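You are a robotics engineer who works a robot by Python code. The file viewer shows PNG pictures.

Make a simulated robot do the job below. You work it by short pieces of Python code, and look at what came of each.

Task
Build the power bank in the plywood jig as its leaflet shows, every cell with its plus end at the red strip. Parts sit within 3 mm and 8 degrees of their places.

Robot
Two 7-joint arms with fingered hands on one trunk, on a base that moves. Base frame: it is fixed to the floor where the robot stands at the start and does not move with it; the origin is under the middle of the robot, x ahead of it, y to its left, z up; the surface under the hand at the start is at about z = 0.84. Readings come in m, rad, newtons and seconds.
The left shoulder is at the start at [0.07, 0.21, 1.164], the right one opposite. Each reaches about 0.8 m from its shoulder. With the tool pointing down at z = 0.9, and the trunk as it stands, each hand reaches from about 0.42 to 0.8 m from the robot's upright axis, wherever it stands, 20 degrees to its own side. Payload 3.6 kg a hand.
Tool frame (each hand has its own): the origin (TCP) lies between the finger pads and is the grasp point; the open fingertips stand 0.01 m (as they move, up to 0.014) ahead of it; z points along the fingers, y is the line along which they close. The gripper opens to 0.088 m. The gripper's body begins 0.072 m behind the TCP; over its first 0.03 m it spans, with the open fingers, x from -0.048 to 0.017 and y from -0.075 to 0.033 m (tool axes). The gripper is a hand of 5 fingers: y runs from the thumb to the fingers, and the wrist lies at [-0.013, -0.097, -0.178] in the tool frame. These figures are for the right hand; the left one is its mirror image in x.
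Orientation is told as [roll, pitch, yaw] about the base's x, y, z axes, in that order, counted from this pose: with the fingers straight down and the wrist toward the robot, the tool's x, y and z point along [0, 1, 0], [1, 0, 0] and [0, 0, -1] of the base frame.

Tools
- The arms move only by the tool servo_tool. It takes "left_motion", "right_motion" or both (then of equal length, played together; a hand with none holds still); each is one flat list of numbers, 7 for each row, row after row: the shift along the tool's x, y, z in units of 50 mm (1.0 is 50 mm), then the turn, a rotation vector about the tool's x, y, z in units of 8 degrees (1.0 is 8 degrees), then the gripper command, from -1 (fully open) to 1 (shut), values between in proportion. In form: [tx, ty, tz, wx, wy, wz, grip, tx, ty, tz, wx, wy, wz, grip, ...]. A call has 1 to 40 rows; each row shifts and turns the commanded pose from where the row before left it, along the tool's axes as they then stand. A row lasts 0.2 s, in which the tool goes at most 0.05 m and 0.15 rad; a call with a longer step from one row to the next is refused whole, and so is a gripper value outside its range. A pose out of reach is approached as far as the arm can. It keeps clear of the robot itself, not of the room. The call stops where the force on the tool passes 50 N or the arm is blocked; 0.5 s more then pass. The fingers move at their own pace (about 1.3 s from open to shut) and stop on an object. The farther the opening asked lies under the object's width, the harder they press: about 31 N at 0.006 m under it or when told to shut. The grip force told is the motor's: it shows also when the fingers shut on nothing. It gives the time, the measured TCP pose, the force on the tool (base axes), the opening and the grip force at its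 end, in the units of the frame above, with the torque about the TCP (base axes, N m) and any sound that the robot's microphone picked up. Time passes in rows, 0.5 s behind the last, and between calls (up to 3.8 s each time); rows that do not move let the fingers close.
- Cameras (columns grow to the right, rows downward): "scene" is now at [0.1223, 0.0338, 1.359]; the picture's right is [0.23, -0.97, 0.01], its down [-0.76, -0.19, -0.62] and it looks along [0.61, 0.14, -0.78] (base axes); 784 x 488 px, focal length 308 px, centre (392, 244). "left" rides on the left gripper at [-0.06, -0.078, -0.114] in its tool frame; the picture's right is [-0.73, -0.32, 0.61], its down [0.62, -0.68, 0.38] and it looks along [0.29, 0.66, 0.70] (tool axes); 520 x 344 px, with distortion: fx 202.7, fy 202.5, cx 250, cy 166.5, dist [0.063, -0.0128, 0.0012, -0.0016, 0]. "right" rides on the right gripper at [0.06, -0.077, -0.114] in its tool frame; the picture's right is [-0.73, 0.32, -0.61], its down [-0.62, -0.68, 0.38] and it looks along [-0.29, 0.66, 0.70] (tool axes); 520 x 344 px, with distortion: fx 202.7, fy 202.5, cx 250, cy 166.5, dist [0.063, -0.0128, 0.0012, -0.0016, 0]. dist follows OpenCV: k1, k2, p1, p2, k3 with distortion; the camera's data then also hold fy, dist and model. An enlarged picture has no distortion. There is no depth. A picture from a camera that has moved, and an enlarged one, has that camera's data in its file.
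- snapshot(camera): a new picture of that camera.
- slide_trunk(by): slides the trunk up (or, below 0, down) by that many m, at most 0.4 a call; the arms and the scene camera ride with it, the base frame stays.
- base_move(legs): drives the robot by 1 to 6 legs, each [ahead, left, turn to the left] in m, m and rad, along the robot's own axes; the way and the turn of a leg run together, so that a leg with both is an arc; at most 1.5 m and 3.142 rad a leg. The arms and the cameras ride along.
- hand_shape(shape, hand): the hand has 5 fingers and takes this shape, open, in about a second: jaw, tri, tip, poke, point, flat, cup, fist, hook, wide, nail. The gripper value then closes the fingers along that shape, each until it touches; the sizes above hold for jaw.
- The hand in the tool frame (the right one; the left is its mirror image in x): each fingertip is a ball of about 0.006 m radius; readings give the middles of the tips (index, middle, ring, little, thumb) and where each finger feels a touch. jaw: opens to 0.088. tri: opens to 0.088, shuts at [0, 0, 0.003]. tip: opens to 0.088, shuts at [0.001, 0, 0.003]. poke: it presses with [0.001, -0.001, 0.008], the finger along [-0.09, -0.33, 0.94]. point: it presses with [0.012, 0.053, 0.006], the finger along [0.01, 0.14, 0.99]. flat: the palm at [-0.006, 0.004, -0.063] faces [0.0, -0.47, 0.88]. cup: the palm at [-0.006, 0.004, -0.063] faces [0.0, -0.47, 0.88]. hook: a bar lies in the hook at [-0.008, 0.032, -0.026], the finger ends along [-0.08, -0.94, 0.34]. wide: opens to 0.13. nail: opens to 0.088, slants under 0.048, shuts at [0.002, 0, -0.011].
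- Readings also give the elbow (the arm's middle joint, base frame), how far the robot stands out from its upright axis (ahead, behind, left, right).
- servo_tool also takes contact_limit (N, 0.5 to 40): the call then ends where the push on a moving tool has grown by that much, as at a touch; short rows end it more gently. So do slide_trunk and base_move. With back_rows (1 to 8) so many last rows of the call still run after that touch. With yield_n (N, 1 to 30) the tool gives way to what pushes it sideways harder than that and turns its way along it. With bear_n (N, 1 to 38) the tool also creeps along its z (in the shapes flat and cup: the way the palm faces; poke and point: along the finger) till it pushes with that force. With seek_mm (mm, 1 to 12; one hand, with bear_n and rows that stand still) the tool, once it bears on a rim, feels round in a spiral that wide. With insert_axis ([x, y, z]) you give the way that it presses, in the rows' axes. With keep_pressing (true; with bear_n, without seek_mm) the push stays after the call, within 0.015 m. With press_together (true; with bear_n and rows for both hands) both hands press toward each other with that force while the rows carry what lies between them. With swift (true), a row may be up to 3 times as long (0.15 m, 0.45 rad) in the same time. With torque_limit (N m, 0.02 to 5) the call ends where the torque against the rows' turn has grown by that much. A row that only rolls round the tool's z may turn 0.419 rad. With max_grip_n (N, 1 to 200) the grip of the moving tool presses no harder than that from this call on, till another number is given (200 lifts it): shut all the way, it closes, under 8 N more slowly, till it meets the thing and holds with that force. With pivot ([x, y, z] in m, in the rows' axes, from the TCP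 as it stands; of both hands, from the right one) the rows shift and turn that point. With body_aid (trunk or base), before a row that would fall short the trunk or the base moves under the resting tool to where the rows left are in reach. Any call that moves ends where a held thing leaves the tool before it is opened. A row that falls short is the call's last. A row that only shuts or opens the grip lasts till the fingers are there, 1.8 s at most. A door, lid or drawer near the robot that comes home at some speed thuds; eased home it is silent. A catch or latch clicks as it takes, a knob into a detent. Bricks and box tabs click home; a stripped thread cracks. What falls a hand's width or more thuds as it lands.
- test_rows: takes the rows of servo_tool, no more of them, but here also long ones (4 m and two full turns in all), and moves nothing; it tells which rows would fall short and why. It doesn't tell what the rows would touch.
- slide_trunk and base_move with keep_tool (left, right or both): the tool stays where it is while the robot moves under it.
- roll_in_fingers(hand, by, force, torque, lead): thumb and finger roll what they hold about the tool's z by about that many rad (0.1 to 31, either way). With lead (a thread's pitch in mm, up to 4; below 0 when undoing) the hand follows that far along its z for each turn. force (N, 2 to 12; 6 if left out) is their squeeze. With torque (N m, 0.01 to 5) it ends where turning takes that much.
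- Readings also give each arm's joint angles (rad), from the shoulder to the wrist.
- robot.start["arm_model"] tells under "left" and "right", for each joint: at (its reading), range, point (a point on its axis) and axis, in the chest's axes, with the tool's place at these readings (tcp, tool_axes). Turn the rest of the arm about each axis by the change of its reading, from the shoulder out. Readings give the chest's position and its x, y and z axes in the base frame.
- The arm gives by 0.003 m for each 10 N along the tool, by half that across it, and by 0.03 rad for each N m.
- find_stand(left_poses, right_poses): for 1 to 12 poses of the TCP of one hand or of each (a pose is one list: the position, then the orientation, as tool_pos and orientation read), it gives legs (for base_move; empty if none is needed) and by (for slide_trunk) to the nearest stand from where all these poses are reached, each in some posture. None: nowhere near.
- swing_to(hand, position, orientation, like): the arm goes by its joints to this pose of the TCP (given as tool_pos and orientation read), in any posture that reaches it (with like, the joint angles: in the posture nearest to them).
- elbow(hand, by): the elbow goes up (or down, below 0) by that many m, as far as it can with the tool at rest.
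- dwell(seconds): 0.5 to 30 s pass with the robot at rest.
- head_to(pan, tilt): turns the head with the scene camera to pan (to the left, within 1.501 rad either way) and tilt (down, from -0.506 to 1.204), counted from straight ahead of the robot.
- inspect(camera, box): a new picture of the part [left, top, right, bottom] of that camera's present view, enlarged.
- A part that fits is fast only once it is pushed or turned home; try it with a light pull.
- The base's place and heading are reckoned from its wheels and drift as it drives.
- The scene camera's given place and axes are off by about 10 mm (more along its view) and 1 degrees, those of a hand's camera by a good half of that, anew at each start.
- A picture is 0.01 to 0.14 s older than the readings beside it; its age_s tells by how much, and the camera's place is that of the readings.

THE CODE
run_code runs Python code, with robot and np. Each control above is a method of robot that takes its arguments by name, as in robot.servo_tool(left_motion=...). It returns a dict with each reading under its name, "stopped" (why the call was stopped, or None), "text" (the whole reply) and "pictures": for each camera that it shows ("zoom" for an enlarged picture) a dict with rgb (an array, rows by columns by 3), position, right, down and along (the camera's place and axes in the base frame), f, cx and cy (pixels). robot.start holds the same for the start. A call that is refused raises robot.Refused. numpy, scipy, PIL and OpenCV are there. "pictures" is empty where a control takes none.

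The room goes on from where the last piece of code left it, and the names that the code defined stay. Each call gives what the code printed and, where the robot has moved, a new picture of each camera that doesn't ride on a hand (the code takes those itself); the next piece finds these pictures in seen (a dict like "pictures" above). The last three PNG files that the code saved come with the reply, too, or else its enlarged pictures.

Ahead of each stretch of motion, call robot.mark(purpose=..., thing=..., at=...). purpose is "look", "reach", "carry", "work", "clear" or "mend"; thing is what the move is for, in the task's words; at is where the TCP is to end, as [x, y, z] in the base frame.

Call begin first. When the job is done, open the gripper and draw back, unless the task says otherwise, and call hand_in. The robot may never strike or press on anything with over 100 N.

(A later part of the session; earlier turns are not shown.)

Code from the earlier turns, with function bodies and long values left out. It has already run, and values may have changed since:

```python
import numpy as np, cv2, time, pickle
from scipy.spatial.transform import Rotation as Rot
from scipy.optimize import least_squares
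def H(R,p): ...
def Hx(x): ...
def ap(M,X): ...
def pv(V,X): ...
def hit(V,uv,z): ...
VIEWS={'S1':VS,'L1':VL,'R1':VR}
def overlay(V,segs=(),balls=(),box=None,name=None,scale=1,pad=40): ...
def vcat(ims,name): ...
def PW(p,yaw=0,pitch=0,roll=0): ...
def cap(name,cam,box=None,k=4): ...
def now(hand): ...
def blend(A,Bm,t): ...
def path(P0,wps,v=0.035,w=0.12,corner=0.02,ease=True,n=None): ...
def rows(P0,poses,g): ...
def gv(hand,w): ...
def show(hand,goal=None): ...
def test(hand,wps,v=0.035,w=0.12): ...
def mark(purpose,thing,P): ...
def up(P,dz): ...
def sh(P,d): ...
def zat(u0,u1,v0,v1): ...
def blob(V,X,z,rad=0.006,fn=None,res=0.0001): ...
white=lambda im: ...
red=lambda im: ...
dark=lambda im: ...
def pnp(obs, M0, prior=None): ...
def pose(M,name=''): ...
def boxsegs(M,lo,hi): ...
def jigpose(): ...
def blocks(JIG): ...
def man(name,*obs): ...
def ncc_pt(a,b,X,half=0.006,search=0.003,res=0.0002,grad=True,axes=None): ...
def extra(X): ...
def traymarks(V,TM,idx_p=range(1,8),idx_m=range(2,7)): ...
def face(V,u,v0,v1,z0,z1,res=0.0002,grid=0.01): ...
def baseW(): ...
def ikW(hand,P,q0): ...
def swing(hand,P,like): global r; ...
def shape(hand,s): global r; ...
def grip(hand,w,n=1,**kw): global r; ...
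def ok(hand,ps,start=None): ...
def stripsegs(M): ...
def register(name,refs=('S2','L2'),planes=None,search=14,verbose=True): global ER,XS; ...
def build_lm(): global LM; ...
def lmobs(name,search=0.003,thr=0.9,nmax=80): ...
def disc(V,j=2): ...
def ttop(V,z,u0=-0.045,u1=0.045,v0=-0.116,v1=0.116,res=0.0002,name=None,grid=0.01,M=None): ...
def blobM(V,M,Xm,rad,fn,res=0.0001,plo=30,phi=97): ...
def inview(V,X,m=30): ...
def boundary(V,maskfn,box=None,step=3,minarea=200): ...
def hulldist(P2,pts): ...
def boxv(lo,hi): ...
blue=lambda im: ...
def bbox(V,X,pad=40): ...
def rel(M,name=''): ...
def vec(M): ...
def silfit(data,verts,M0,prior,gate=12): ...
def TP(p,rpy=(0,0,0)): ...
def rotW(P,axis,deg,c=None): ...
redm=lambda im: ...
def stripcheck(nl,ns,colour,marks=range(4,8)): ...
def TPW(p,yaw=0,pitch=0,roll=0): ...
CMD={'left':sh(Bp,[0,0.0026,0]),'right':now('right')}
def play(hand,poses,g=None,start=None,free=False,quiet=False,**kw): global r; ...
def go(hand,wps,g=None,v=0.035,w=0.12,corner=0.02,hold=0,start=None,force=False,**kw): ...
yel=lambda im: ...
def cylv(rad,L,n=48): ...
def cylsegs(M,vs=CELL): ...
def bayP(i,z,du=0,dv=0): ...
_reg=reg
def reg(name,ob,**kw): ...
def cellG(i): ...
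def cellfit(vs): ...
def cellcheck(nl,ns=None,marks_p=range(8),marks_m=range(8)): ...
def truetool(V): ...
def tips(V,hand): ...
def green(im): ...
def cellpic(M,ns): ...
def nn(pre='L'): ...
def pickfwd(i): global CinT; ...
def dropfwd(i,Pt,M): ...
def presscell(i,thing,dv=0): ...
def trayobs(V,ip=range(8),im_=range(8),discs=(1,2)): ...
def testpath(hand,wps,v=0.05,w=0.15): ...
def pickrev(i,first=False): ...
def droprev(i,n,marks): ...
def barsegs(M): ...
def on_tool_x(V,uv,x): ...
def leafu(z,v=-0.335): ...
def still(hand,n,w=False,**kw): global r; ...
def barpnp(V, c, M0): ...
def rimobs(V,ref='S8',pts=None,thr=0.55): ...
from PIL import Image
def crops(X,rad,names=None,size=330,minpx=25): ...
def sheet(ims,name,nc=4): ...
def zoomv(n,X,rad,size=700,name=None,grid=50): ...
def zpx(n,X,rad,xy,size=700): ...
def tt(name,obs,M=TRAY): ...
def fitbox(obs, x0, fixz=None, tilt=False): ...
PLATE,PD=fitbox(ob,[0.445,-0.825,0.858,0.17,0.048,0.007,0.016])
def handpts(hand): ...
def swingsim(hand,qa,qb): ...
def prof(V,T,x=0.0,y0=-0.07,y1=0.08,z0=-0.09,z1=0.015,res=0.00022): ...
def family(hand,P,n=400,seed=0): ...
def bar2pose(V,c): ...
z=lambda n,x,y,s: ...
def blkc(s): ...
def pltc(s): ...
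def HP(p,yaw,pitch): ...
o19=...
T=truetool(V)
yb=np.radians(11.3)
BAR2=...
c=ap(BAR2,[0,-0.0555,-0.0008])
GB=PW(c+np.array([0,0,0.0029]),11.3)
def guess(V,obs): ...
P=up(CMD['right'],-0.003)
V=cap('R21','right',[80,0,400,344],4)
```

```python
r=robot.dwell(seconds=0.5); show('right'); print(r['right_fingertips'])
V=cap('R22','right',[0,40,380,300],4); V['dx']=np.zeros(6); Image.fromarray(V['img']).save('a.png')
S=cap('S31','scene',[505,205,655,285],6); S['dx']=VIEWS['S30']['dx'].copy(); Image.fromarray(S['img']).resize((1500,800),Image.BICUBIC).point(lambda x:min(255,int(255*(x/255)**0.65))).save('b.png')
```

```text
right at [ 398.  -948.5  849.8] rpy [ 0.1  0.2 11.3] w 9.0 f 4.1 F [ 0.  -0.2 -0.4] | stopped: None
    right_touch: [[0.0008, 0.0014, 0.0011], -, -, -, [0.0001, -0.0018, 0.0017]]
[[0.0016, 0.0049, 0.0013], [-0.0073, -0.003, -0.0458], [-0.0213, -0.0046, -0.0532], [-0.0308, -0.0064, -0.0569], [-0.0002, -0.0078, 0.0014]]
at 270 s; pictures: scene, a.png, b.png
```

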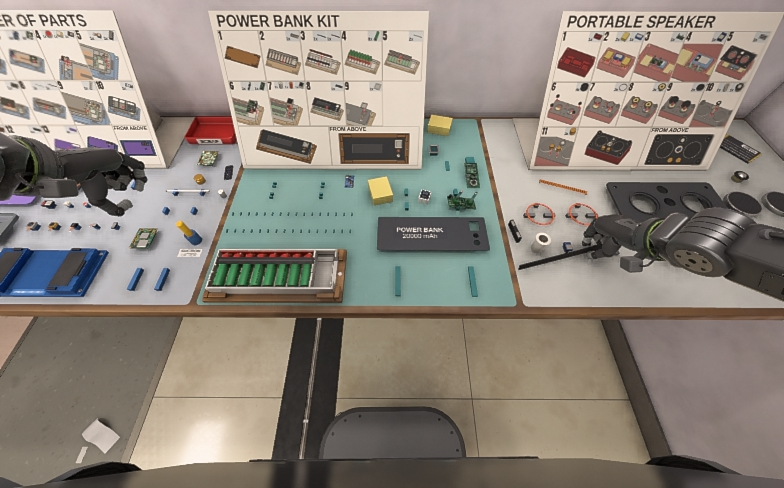

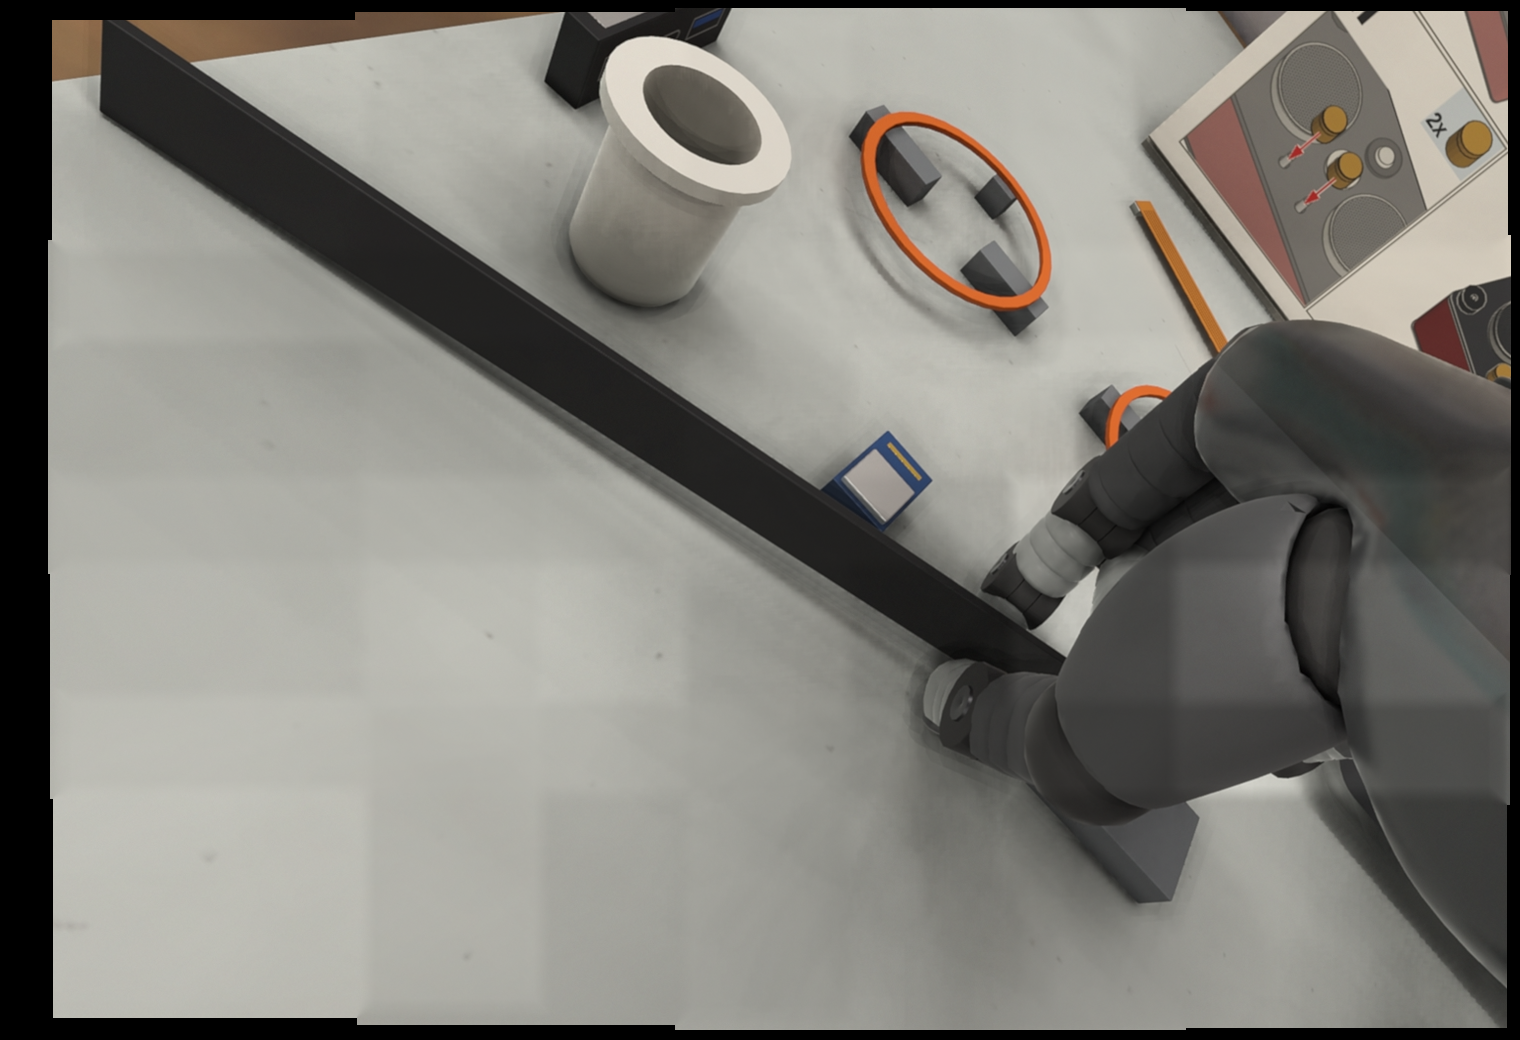

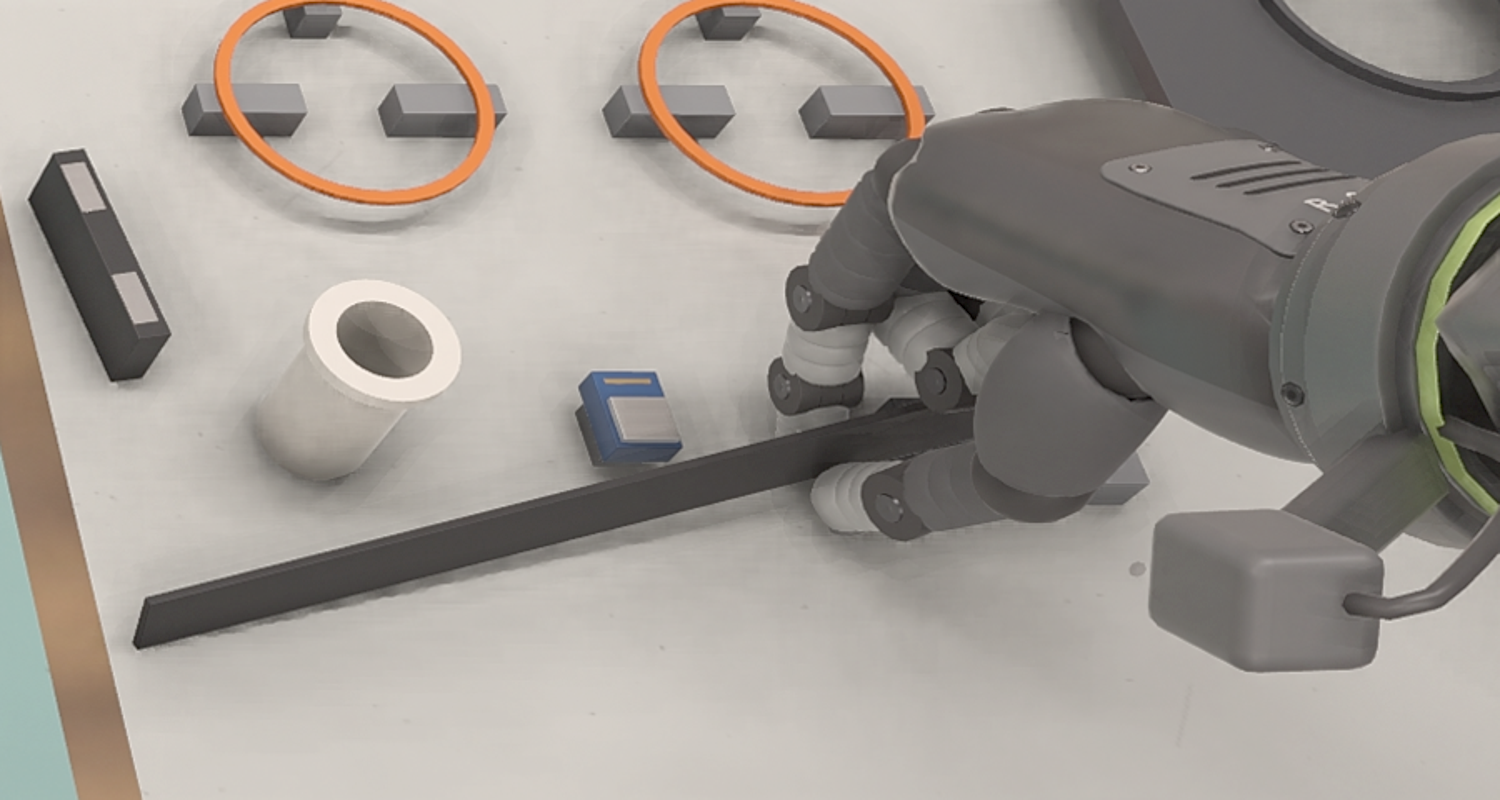

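```python
V=VIEWS['R22']; S=VIEWS['S31']
_reg('R22',[(pltc((-1,1,0)),np.array([545,81.])),(pltc((-1,-1,0)),np.array([577,108.])),(np.array([0.4147,-1.0088,0.849]),np.array([1199,817.])),(np.array([0.3951,-1.0088,0.849]),np.array([1171,900.])),(np.array([0.3949,-1.0086,0.841]),np.array([1139,903.]))]*3,pr=(.002,.002))
k=900/1500
sp=lambda x,y:np.array([(x+.5)*k-.5,(y+.5)*k-.5])
_reg('S31',[(pltc((1,1,1)),sp(53,152)),(pltc((1,-1,1)),sp(83,149)),(pltc((-1,-1,1)),sp(171,333)),(pltc((-1,1,0)),sp(111,381)),(pltc((1,1,0)),sp(28,199)),(np.array([0.3951,-1.0088,0.849]),sp(1148,482))]*3,pr=(.003,.002))
def linefit(pts,lines,M0,prior):
    # pts: (V,X,uv); lines: (V,Xa,Xb,uv on the projected line)
    def f(x):
        M=M0@Hx(x); e=[(pv(V,ap(M,np.array(X)))-np.array(uv))/V['K'][0,0]*1000 for V,X,uv in pts]
        for V,Xa,Xb,uv in lines:
            a,b=pv(V,ap(M,np.array([Xa,Xb]))); d=(b-a)/np.linalg.norm(b-a); w=np.array(uv)-a; e.append([(d[0]*w[1]-d[1]*w[0])/V['K'][0,0]*1000])
        return np.concatenate(e+[x/np.array(prior)])
    s=least_squares(f,np.zeros(6),x_scale=1e-3,loss='soft_l1'); print('fit rms %.2f max %.2f'%(np.sqrt(np.mean(s.fun**2)),np.abs(s.fun).max())); return M0@Hx(s.x)
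# frame: x across the width (up), y along (left), z = normal of the plain face (toward me)
M0=BAR2@H(Rot.from_euler('y',-85,degrees=True).as_matrix(),[0,0,0.006])
Lh=0.0895
Ms=linefit([(V,[0.007,Lh,0],(103,20)),(V,[-0.007,Lh,0],(100,110)),(S,[0.007,Lh,0],sp(149,600)),(S,[-0.007,Lh,0],sp(138,649))],
 [(V,[-0.007,Lh,0],[-0.007,-Lh,0],(940,660)),(V,[0.007,Lh,-0.0016],[0.007,-Lh,-0.0016],(1065,657)),(V,[0.007,Lh,-0.0016],[0.007,-Lh,-0.0016],(820,490)),(S,[0.007,Lh,-0.0016],[0.007,-Lh,-0.0016],sp(775,436)),(S,[-0.007,Lh,0],[-0.007,-Lh,0],sp(810,478))],M0,[.05,.05,.05,1,1,1])
pose(Ms); print('width axis',np.round(Ms[:3,0],3),'long',np.round(Ms[:3,1],3))
for y in (Lh,-0.0555,-0.0715,-Lh): print(y,np.round(ap(Ms,[[-0.007,y,0],[0.007,y,0]])*1000,1).tolist())
T=truetool(V); pose(T,'tool')
print('tips in bar',np.round(ap(np.linalg.inv(Ms),tips(V,'right')[[0,4]])*1000,1).tolist())
print('touch in bar',np.round(ap(np.linalg.inv(Ms)@T,np.array([[0.0005,0.001,0.001],[0.0007,-0.0021,0.0011]]))*1000,1).tolist())
vcat([overlay(V,barsegs(Ms),box=[60,0,1250,920]),overlay(S,barsegs(Ms),box=[60,200,700,420],scale=1.85)],'a.png')
```

```text
reg R22 15 mrad med 0.27 max 1.52 dx [ 0.  -0.   0.1  0.5 -0.2 -0.2]
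reg S31 18 mrad med 0.36 max 0.75 dx [ 0.2  1.2 -1.3  0.9 -1.3  2.5]
fit rms 2.73 max 9.17
 [ 385.3 -893.9  851.9] rpy [-13.13 -75.91  27.03]
width axis [0.217 0.111 0.97 ] long [-0.246  0.968 -0.055]
0.0895 [[361.8, -808.1, 840.2], [364.8, -806.5, 853.8]]
-0.0555 [[397.5, -948.4, 848.2], [400.5, -946.8, 861.8]]
-0.0715 [[401.4, -963.9, 849.1], [404.5, -962.3, 862.7]]
-0.0895 [[405.9, -981.3, 850.1], [408.9, -979.7, 863.7]]
tool [ 398.8 -948.7  850.3] rpy [-179.82   -0.08  101.32]
tips in bar [[-4.7, -54.9, -5.8], [-7.9, -56.0, 6.6]]
touch in bar [[-5.4, -55.8, -1.9], [-6.2, -55.4, 1.1]]
at 270 s; pictures: a.png
```

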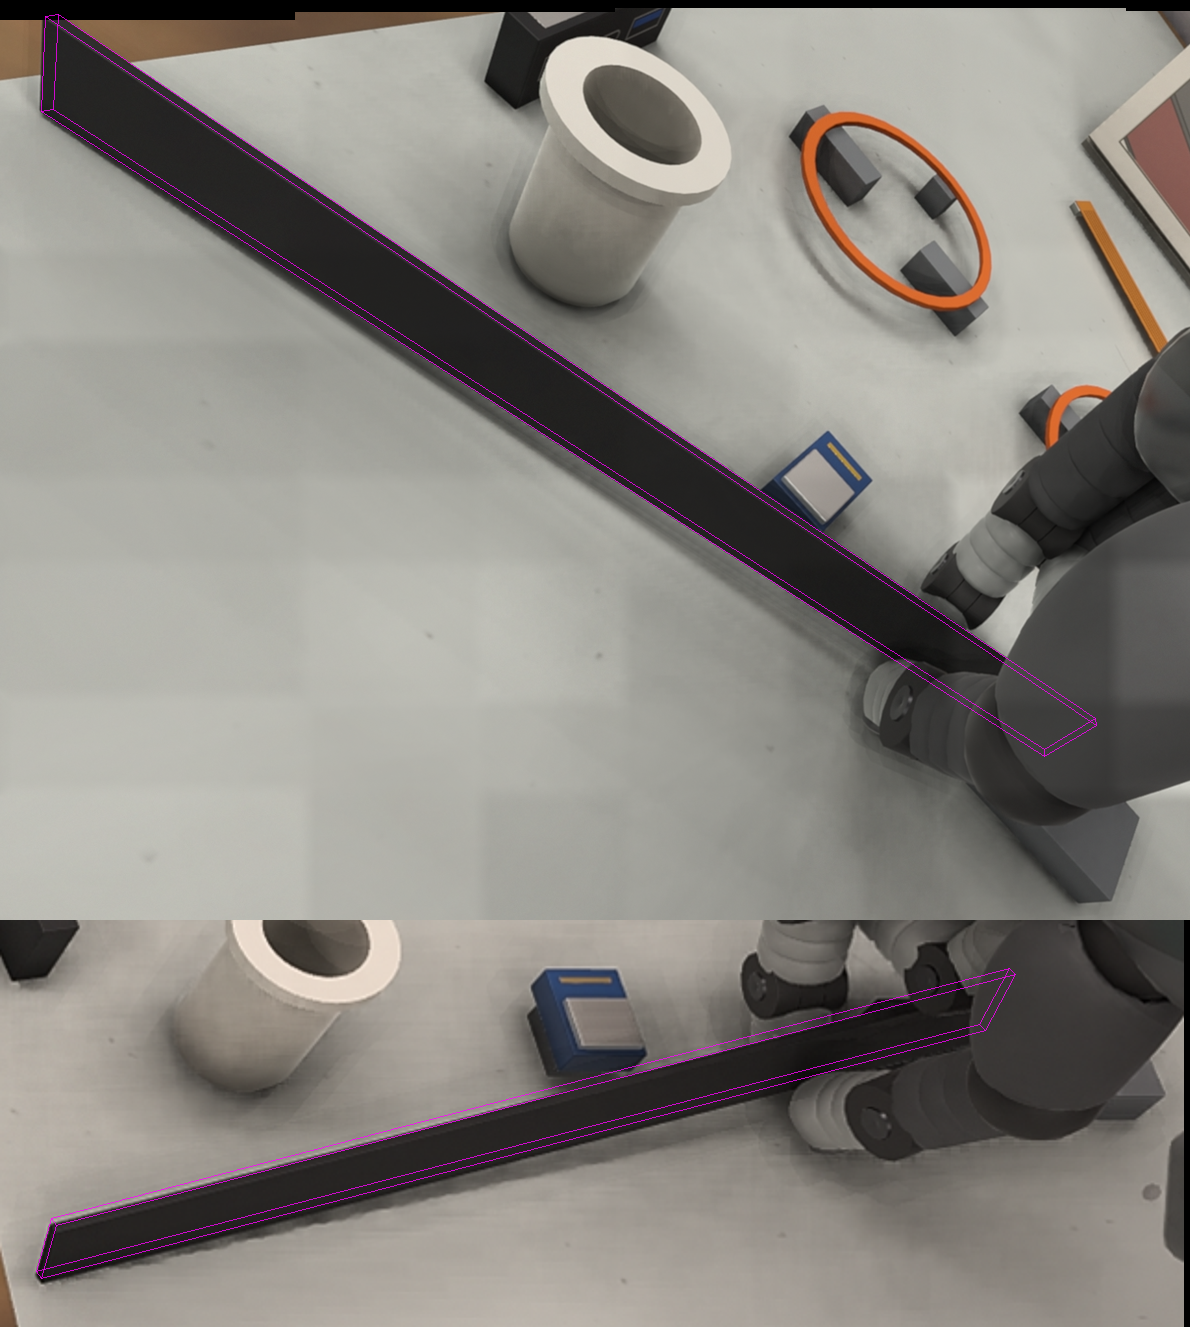

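```python
T0=truetool(VIEWS['R22']); CMD['right']=T0.copy()
Rz=H(Rot.from_euler('z',-8,degrees=True).as_matrix(),[0,0,0]); piv=np.array([0.362,-0.808,0.841])
T1=H(np.eye(3),piv)@Rz@H(np.eye(3),-piv)@T0
T1=HP(T1[:3,3]+np.array([0,0,0.0025]),3.3,-8)
mark('mend','black bar 2',T1)
go('right',[up(T0,0.0025),T1],v=0.006,w=0.04,corner=0.003)
print(r['right_fingertips'])
V=cap('R23','right',[0,40,380,300],3); V['dx']=np.zeros(6); Image.fromarray(V['img']).save('a.png')
S=cap('S32','scene',[505,215,655,295],6); S['dx']=VIEWS['S31']['dx'].copy(); Image.fromarray(S['img']).resize((1500,800),Image.BICUBIC).point(lambda x:min(255,int(255*(x/255)**0.65))).save('b.png')
```

```text
right at [ 377.4 -951.1  853.3] rpy [-0.4 -8.1  3.5] w 9.0 f 4.5 F [ 1.1 -0.6 -0.4] err [-1.4  1.4  0.5] mm [-0.39 -0.16  0.12] deg | stopped: None
    right_touch: [[0.0011, 0.0014, 0.0007], -, -, -, [0.0011, -0.0018, 0.0016]]
    right joints allow a turn about the tool's z of: [1.047, -0.175]
[[0.0016, 0.0049, 0.0013], [-0.0073, -0.003, -0.0458], [-0.0203, -0.0048, -0.0531], [-0.0308, -0.0064, -0.0569], [-0.0002, -0.0078, 0.0014]]
at 272 s; pictures: scene, a.png, b.png
```

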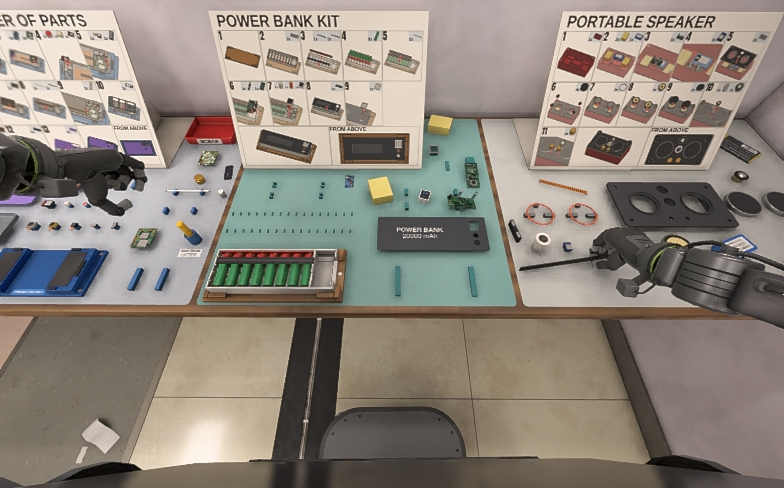

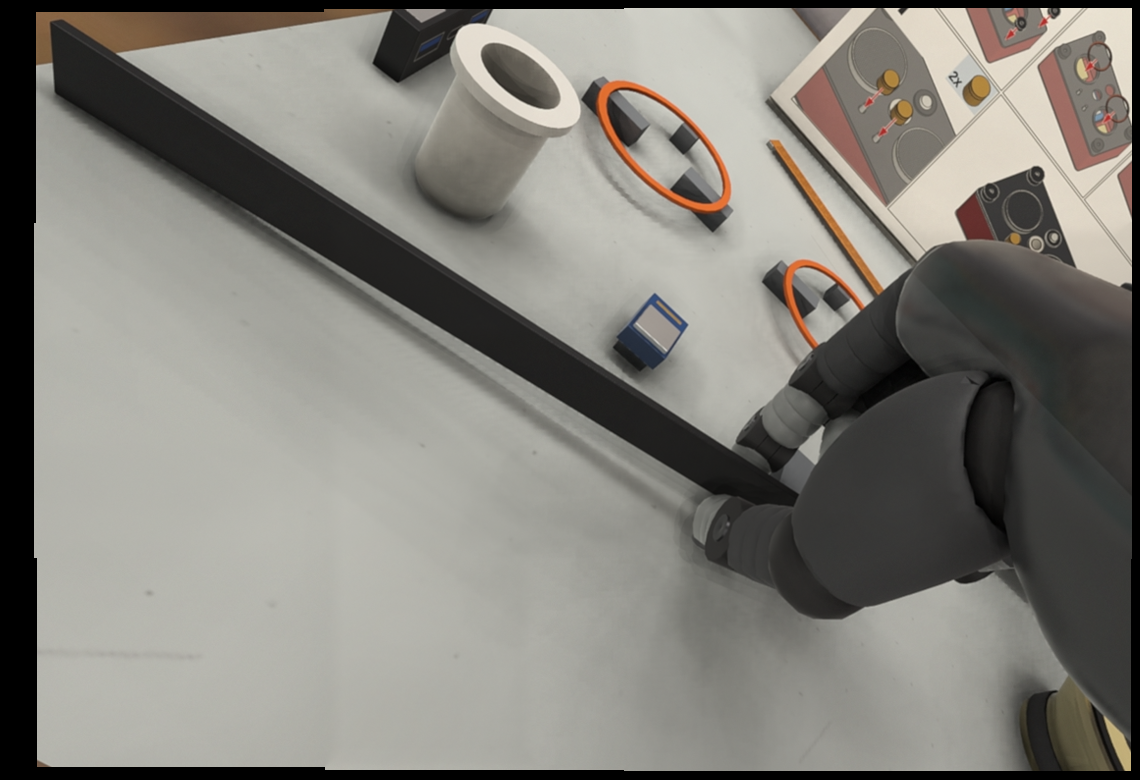

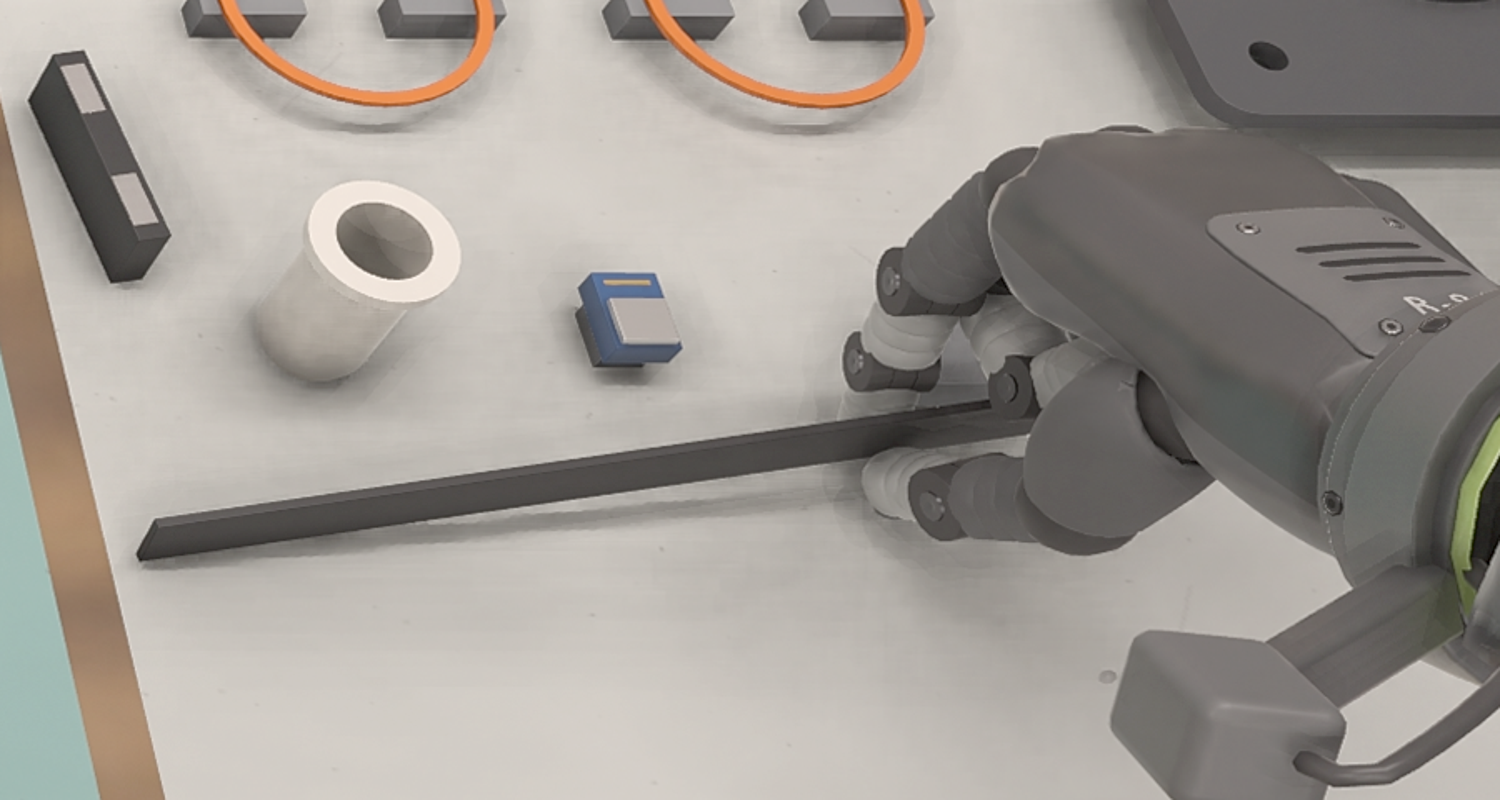

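```python
CMD['right']=now('right'); P=up(CMD['right'],-0.002)
play('right',[P,P],contact_limit=2)
grip('right',0.006)
V=cap('R24','right',[0,40,380,300],3); V['dx']=np.zeros(6); Image.fromarray(V['img']).save('a.png')
S=cap('S33','scene',[505,215,655,295],6); S['dx']=VIEWS['S31']['dx'].copy(); Image.fromarray(S['img']).resize((1500,800),Image.BICUBIC).point(lambda x:min(255,int(255*(x/255)**0.65))).save('b.png')
```

```text
right at [ 377.1 -952.9  849.6] rpy [-0.4 -8.   3.5] w 9.0 f 4.1 F [ 0.1 -0.3 -0.5] err [-0.4 -1.9 -1.7] mm [-0.01  0.11 -0.  ] deg | stopped: None
    right_touch: [[0.0006, 0.0011, 0.0016], -, -, -, [0.0013, -0.0022, 0.0018]]
    right joints allow a turn about the tool's z of: [1.047, -0.175]
right at [ 377.  -952.9  849.6] rpy [-0.4 -8.   3.5] w 9.0 f 4.0 F [ 0.  -0.3  0. ] | stopped: None
    right_touch: [[0.0012, 0.0007, 0.0011], -, -, -, [0.0013, -0.0017, 0.0019]]
    right joints allow a turn about the tool's z of: [1.047, -0.175]
    tips [[1.6, 4.9, 1.3], [-7.3, -3.0, -45.8], [-20.3, -4.8, -53.1], [-30.8, -6.4, -56.9], [-0.2, -7.8, 1.4]]
at 273 s; pictures: scene, a.png, b.png
```

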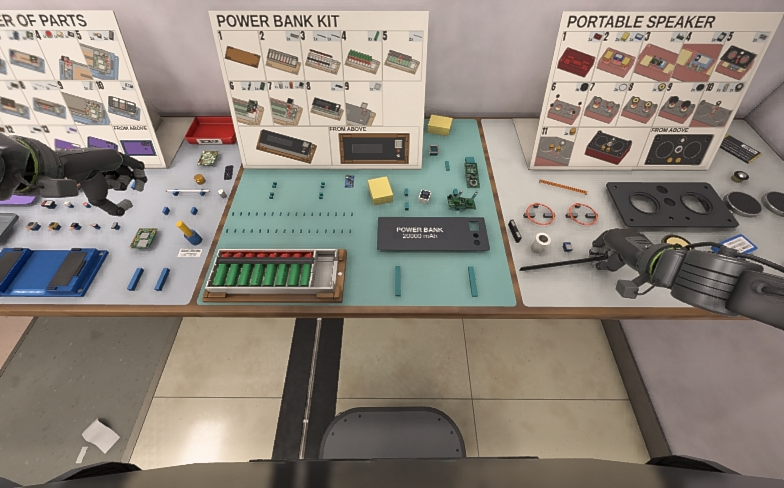

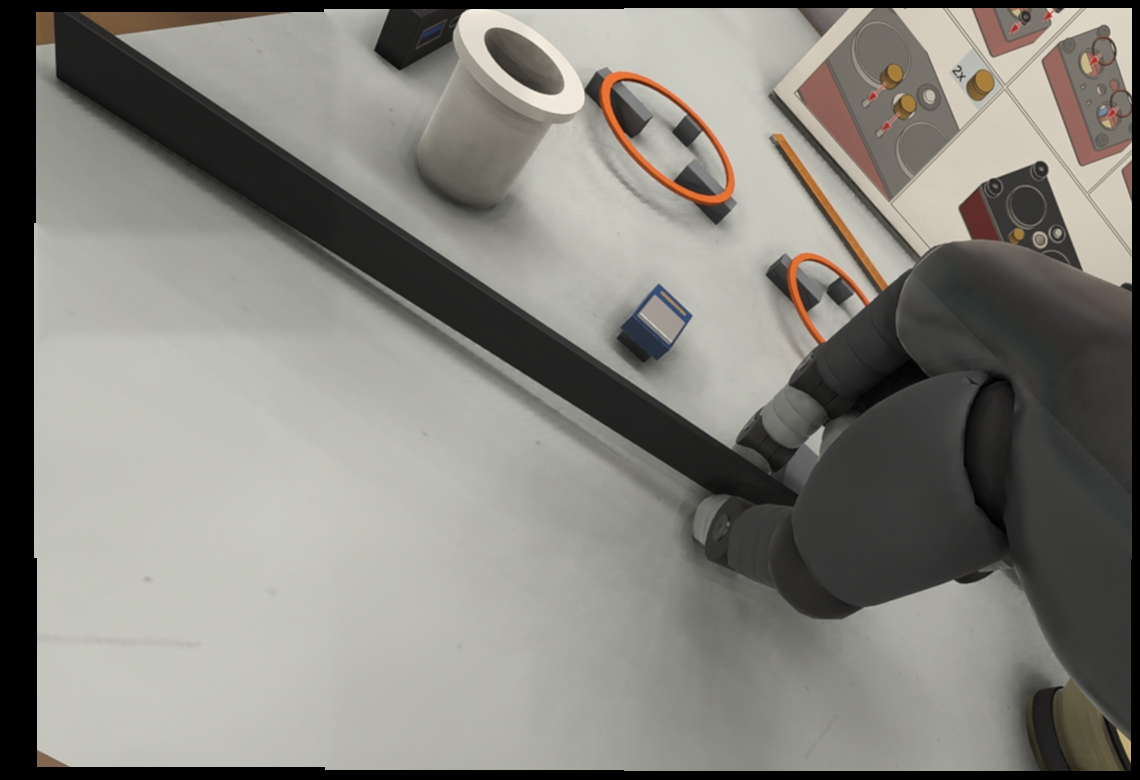

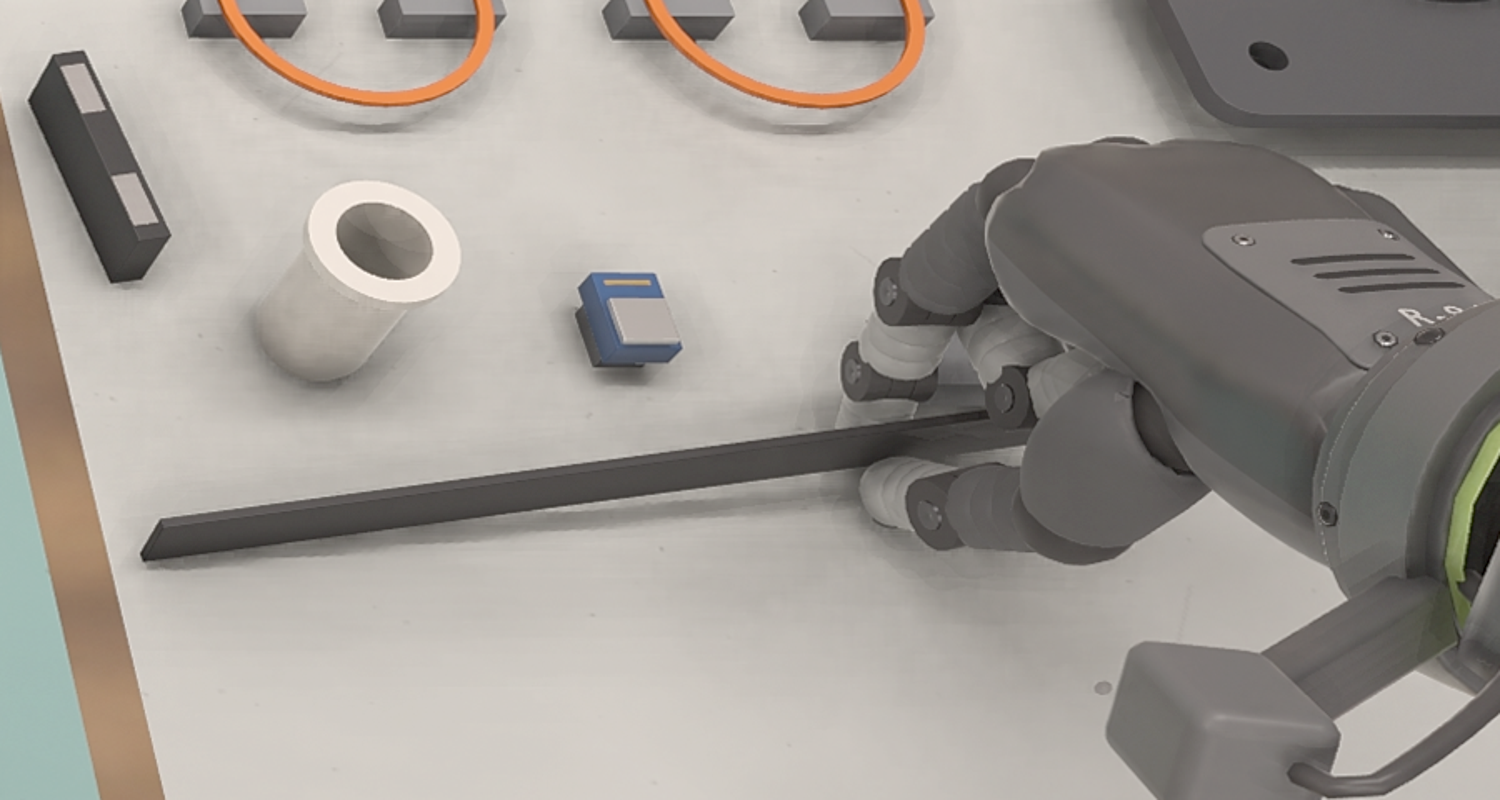

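```python
grip('right',0.0123)
V=cap('R25','right',[0,40,380,300],3); V['dx']=np.zeros(6); Image.fromarray(V['img']).save('a.png')
S=cap('S34','scene',[505,215,655,295],6); S['dx']=VIEWS['S31']['dx'].copy(); Image.fromarray(S['img']).resize((1500,800),Image.BICUBIC).point(lambda x:min(255,int(255*(x/255)**0.65))).save('b.png')
```

```text
right at [ 377.1 -952.8  849.7] rpy [-0.4 -8.   3.5] w 10.6 f 0.0 F [-0.4  0.2 -0.1] | stopped: None
    right_touch: [-, -, -, -, [0.0021, -0.0089, 0.0079]]
    right joints allow a turn about the tool's z of: [1.047, -0.175]
    tips [[1.3, 7.7, 2.0], [-7.3, -3.0, -45.8], [-20.3, -4.8, -53.1], [-30.8, -6.4, -56.9], [0.0, -8.5, 0.9]]
at 274 s; pictures: scene, a.png, b.png
```

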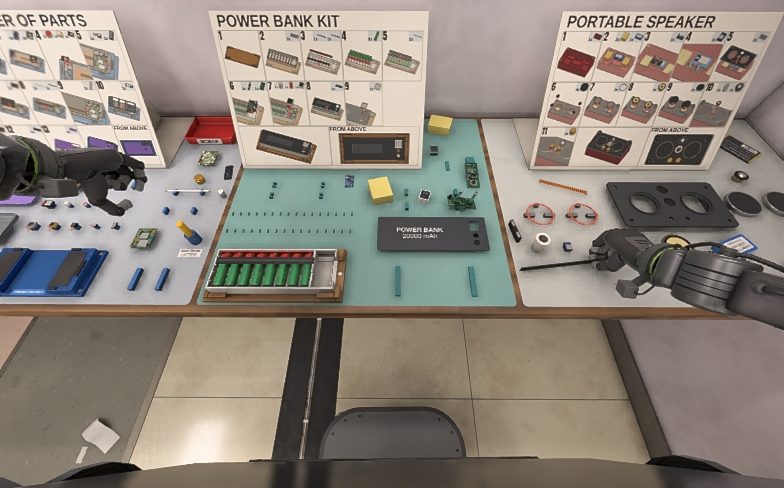

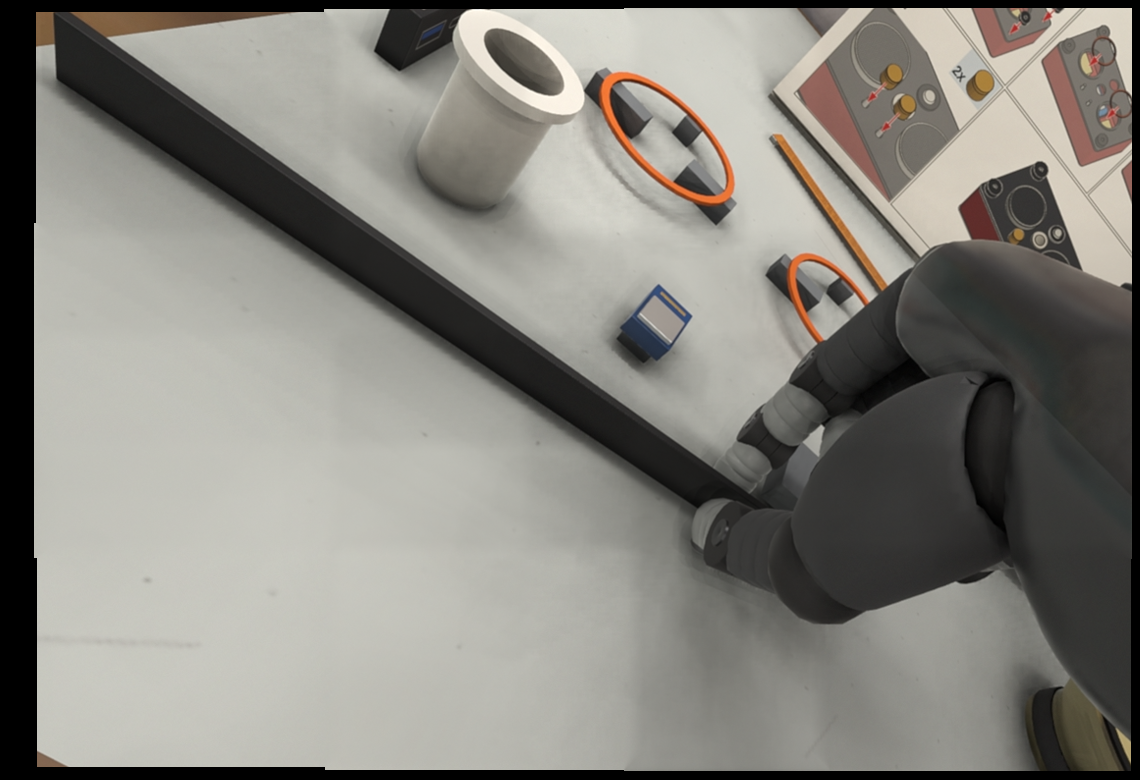

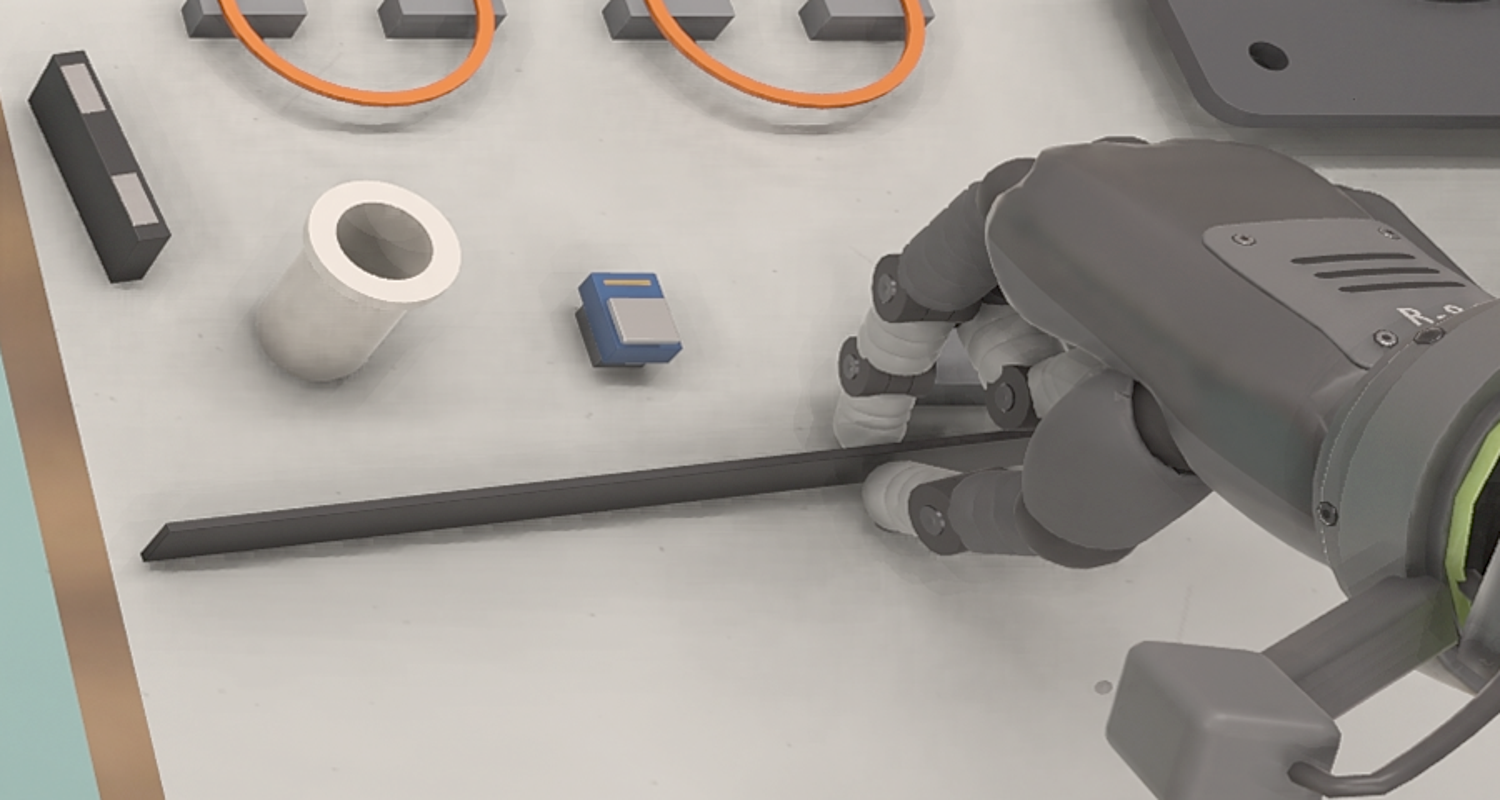

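```python
V=VIEWS['R25']; S=VIEWS['S34']
_reg('R25',[(pltc((-1,1,0)),np.array([375,51.])),(pltc((-1,-1,0)),np.array([400,70.]))]*4,pr=(.001,.001)); T=truetool(V); pose(T,'true')
a=hit(V,np.array([57,78.]),0.841); b=hit(V,np.array([695,506.]),0.841); print(a,b,np.degrees(np.arctan2(b[0]-a[0],a[1]-b[1])))
a2=hit(S,sp(145,561),0.841); b2=hit(S,sp(860,483),0.841); print(a2,b2,np.degrees(np.arctan2(b2[0]-a2[0],a2[1]-b2[1])))
print('top',hit(V,np.array([740,484.]),0.855),hit(V,np.array([110,38.]),0.855),hit(S,sp(166,523),0.855),hit(S,sp(840,449),0.855))
print(np.round(tips(V,'right')[[0,4]]*1000,1))
```

```text
reg R25 8 mrad med 0.57 max 0.87 dx [ 0.5  0.1 -0.6  0.  -0.   0.1]
true [ 376.7 -954.1  851.8] rpy [171.91   0.36  93.42]
[ 0.3584 -0.8094  0.841 ] [ 0.3757 -0.9501  0.841 ] 7.030142983789163
[ 0.3603 -0.8091  0.841 ] [ 0.3772 -0.9512  0.841 ] 6.776821789346249
top [ 0.378  -0.9523  0.855 ] [ 0.3608 -0.8154  0.855 ] [ 0.3611 -0.8083  0.855 ] [ 0.3769 -0.9397  0.855 ]
[[ 384.5 -952.3  850.9]
 [ 368.4 -954.6  849.7]]
at 274 s; pictures: none, as the robot has not moved
```

```python
CMD['right']=truetool(VIEWS['R25'])
T1=HP(CMD['right'][:3,3]+np.array([-0.0065,0.0555,0.003]),7,-8)
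mark('reach','black bar 2',T1)
go('right',[up(blend(CMD['right'],T1,0.1),0.002),T1],v=0.009,corner=0.003)
V=cap('R26','right',[0,40,380,300],3); V['dx']=np.zeros(6); Image.fromarray(V['img']).save('a.png')
S=cap('S35','scene',[505,215,655,295],6); S['dx']=VIEWS['S31']['dx'].copy(); Image.fromarray(S['img']).resize((1500,800),Image.BICUBIC).point(lambda x:min(255,int(255*(x/255)**0.65))).save('b.png'); print(r['right_fingertips'])
```

```text
right at [ 370.8 -896.9  854.4] rpy [-0.  -7.8  6.9] w 13.9 f 0.0 F [0.5 0.2 0.2] err [ 0.6  1.7 -0.4] mm [-0.02  0.15 -0.15] deg | stopped: None
    right joints allow a turn about the tool's z of: [0.873, -0.175]
[[0.0004, 0.0118, 0.0031], [-0.0068, -0.0029, -0.0392], [-0.0209, -0.0065, -0.0472], [-0.0306, -0.0076, -0.0518], [0.0003, -0.0139, 0.0013]]
at 276 s; pictures: scene, a.png, b.png
```

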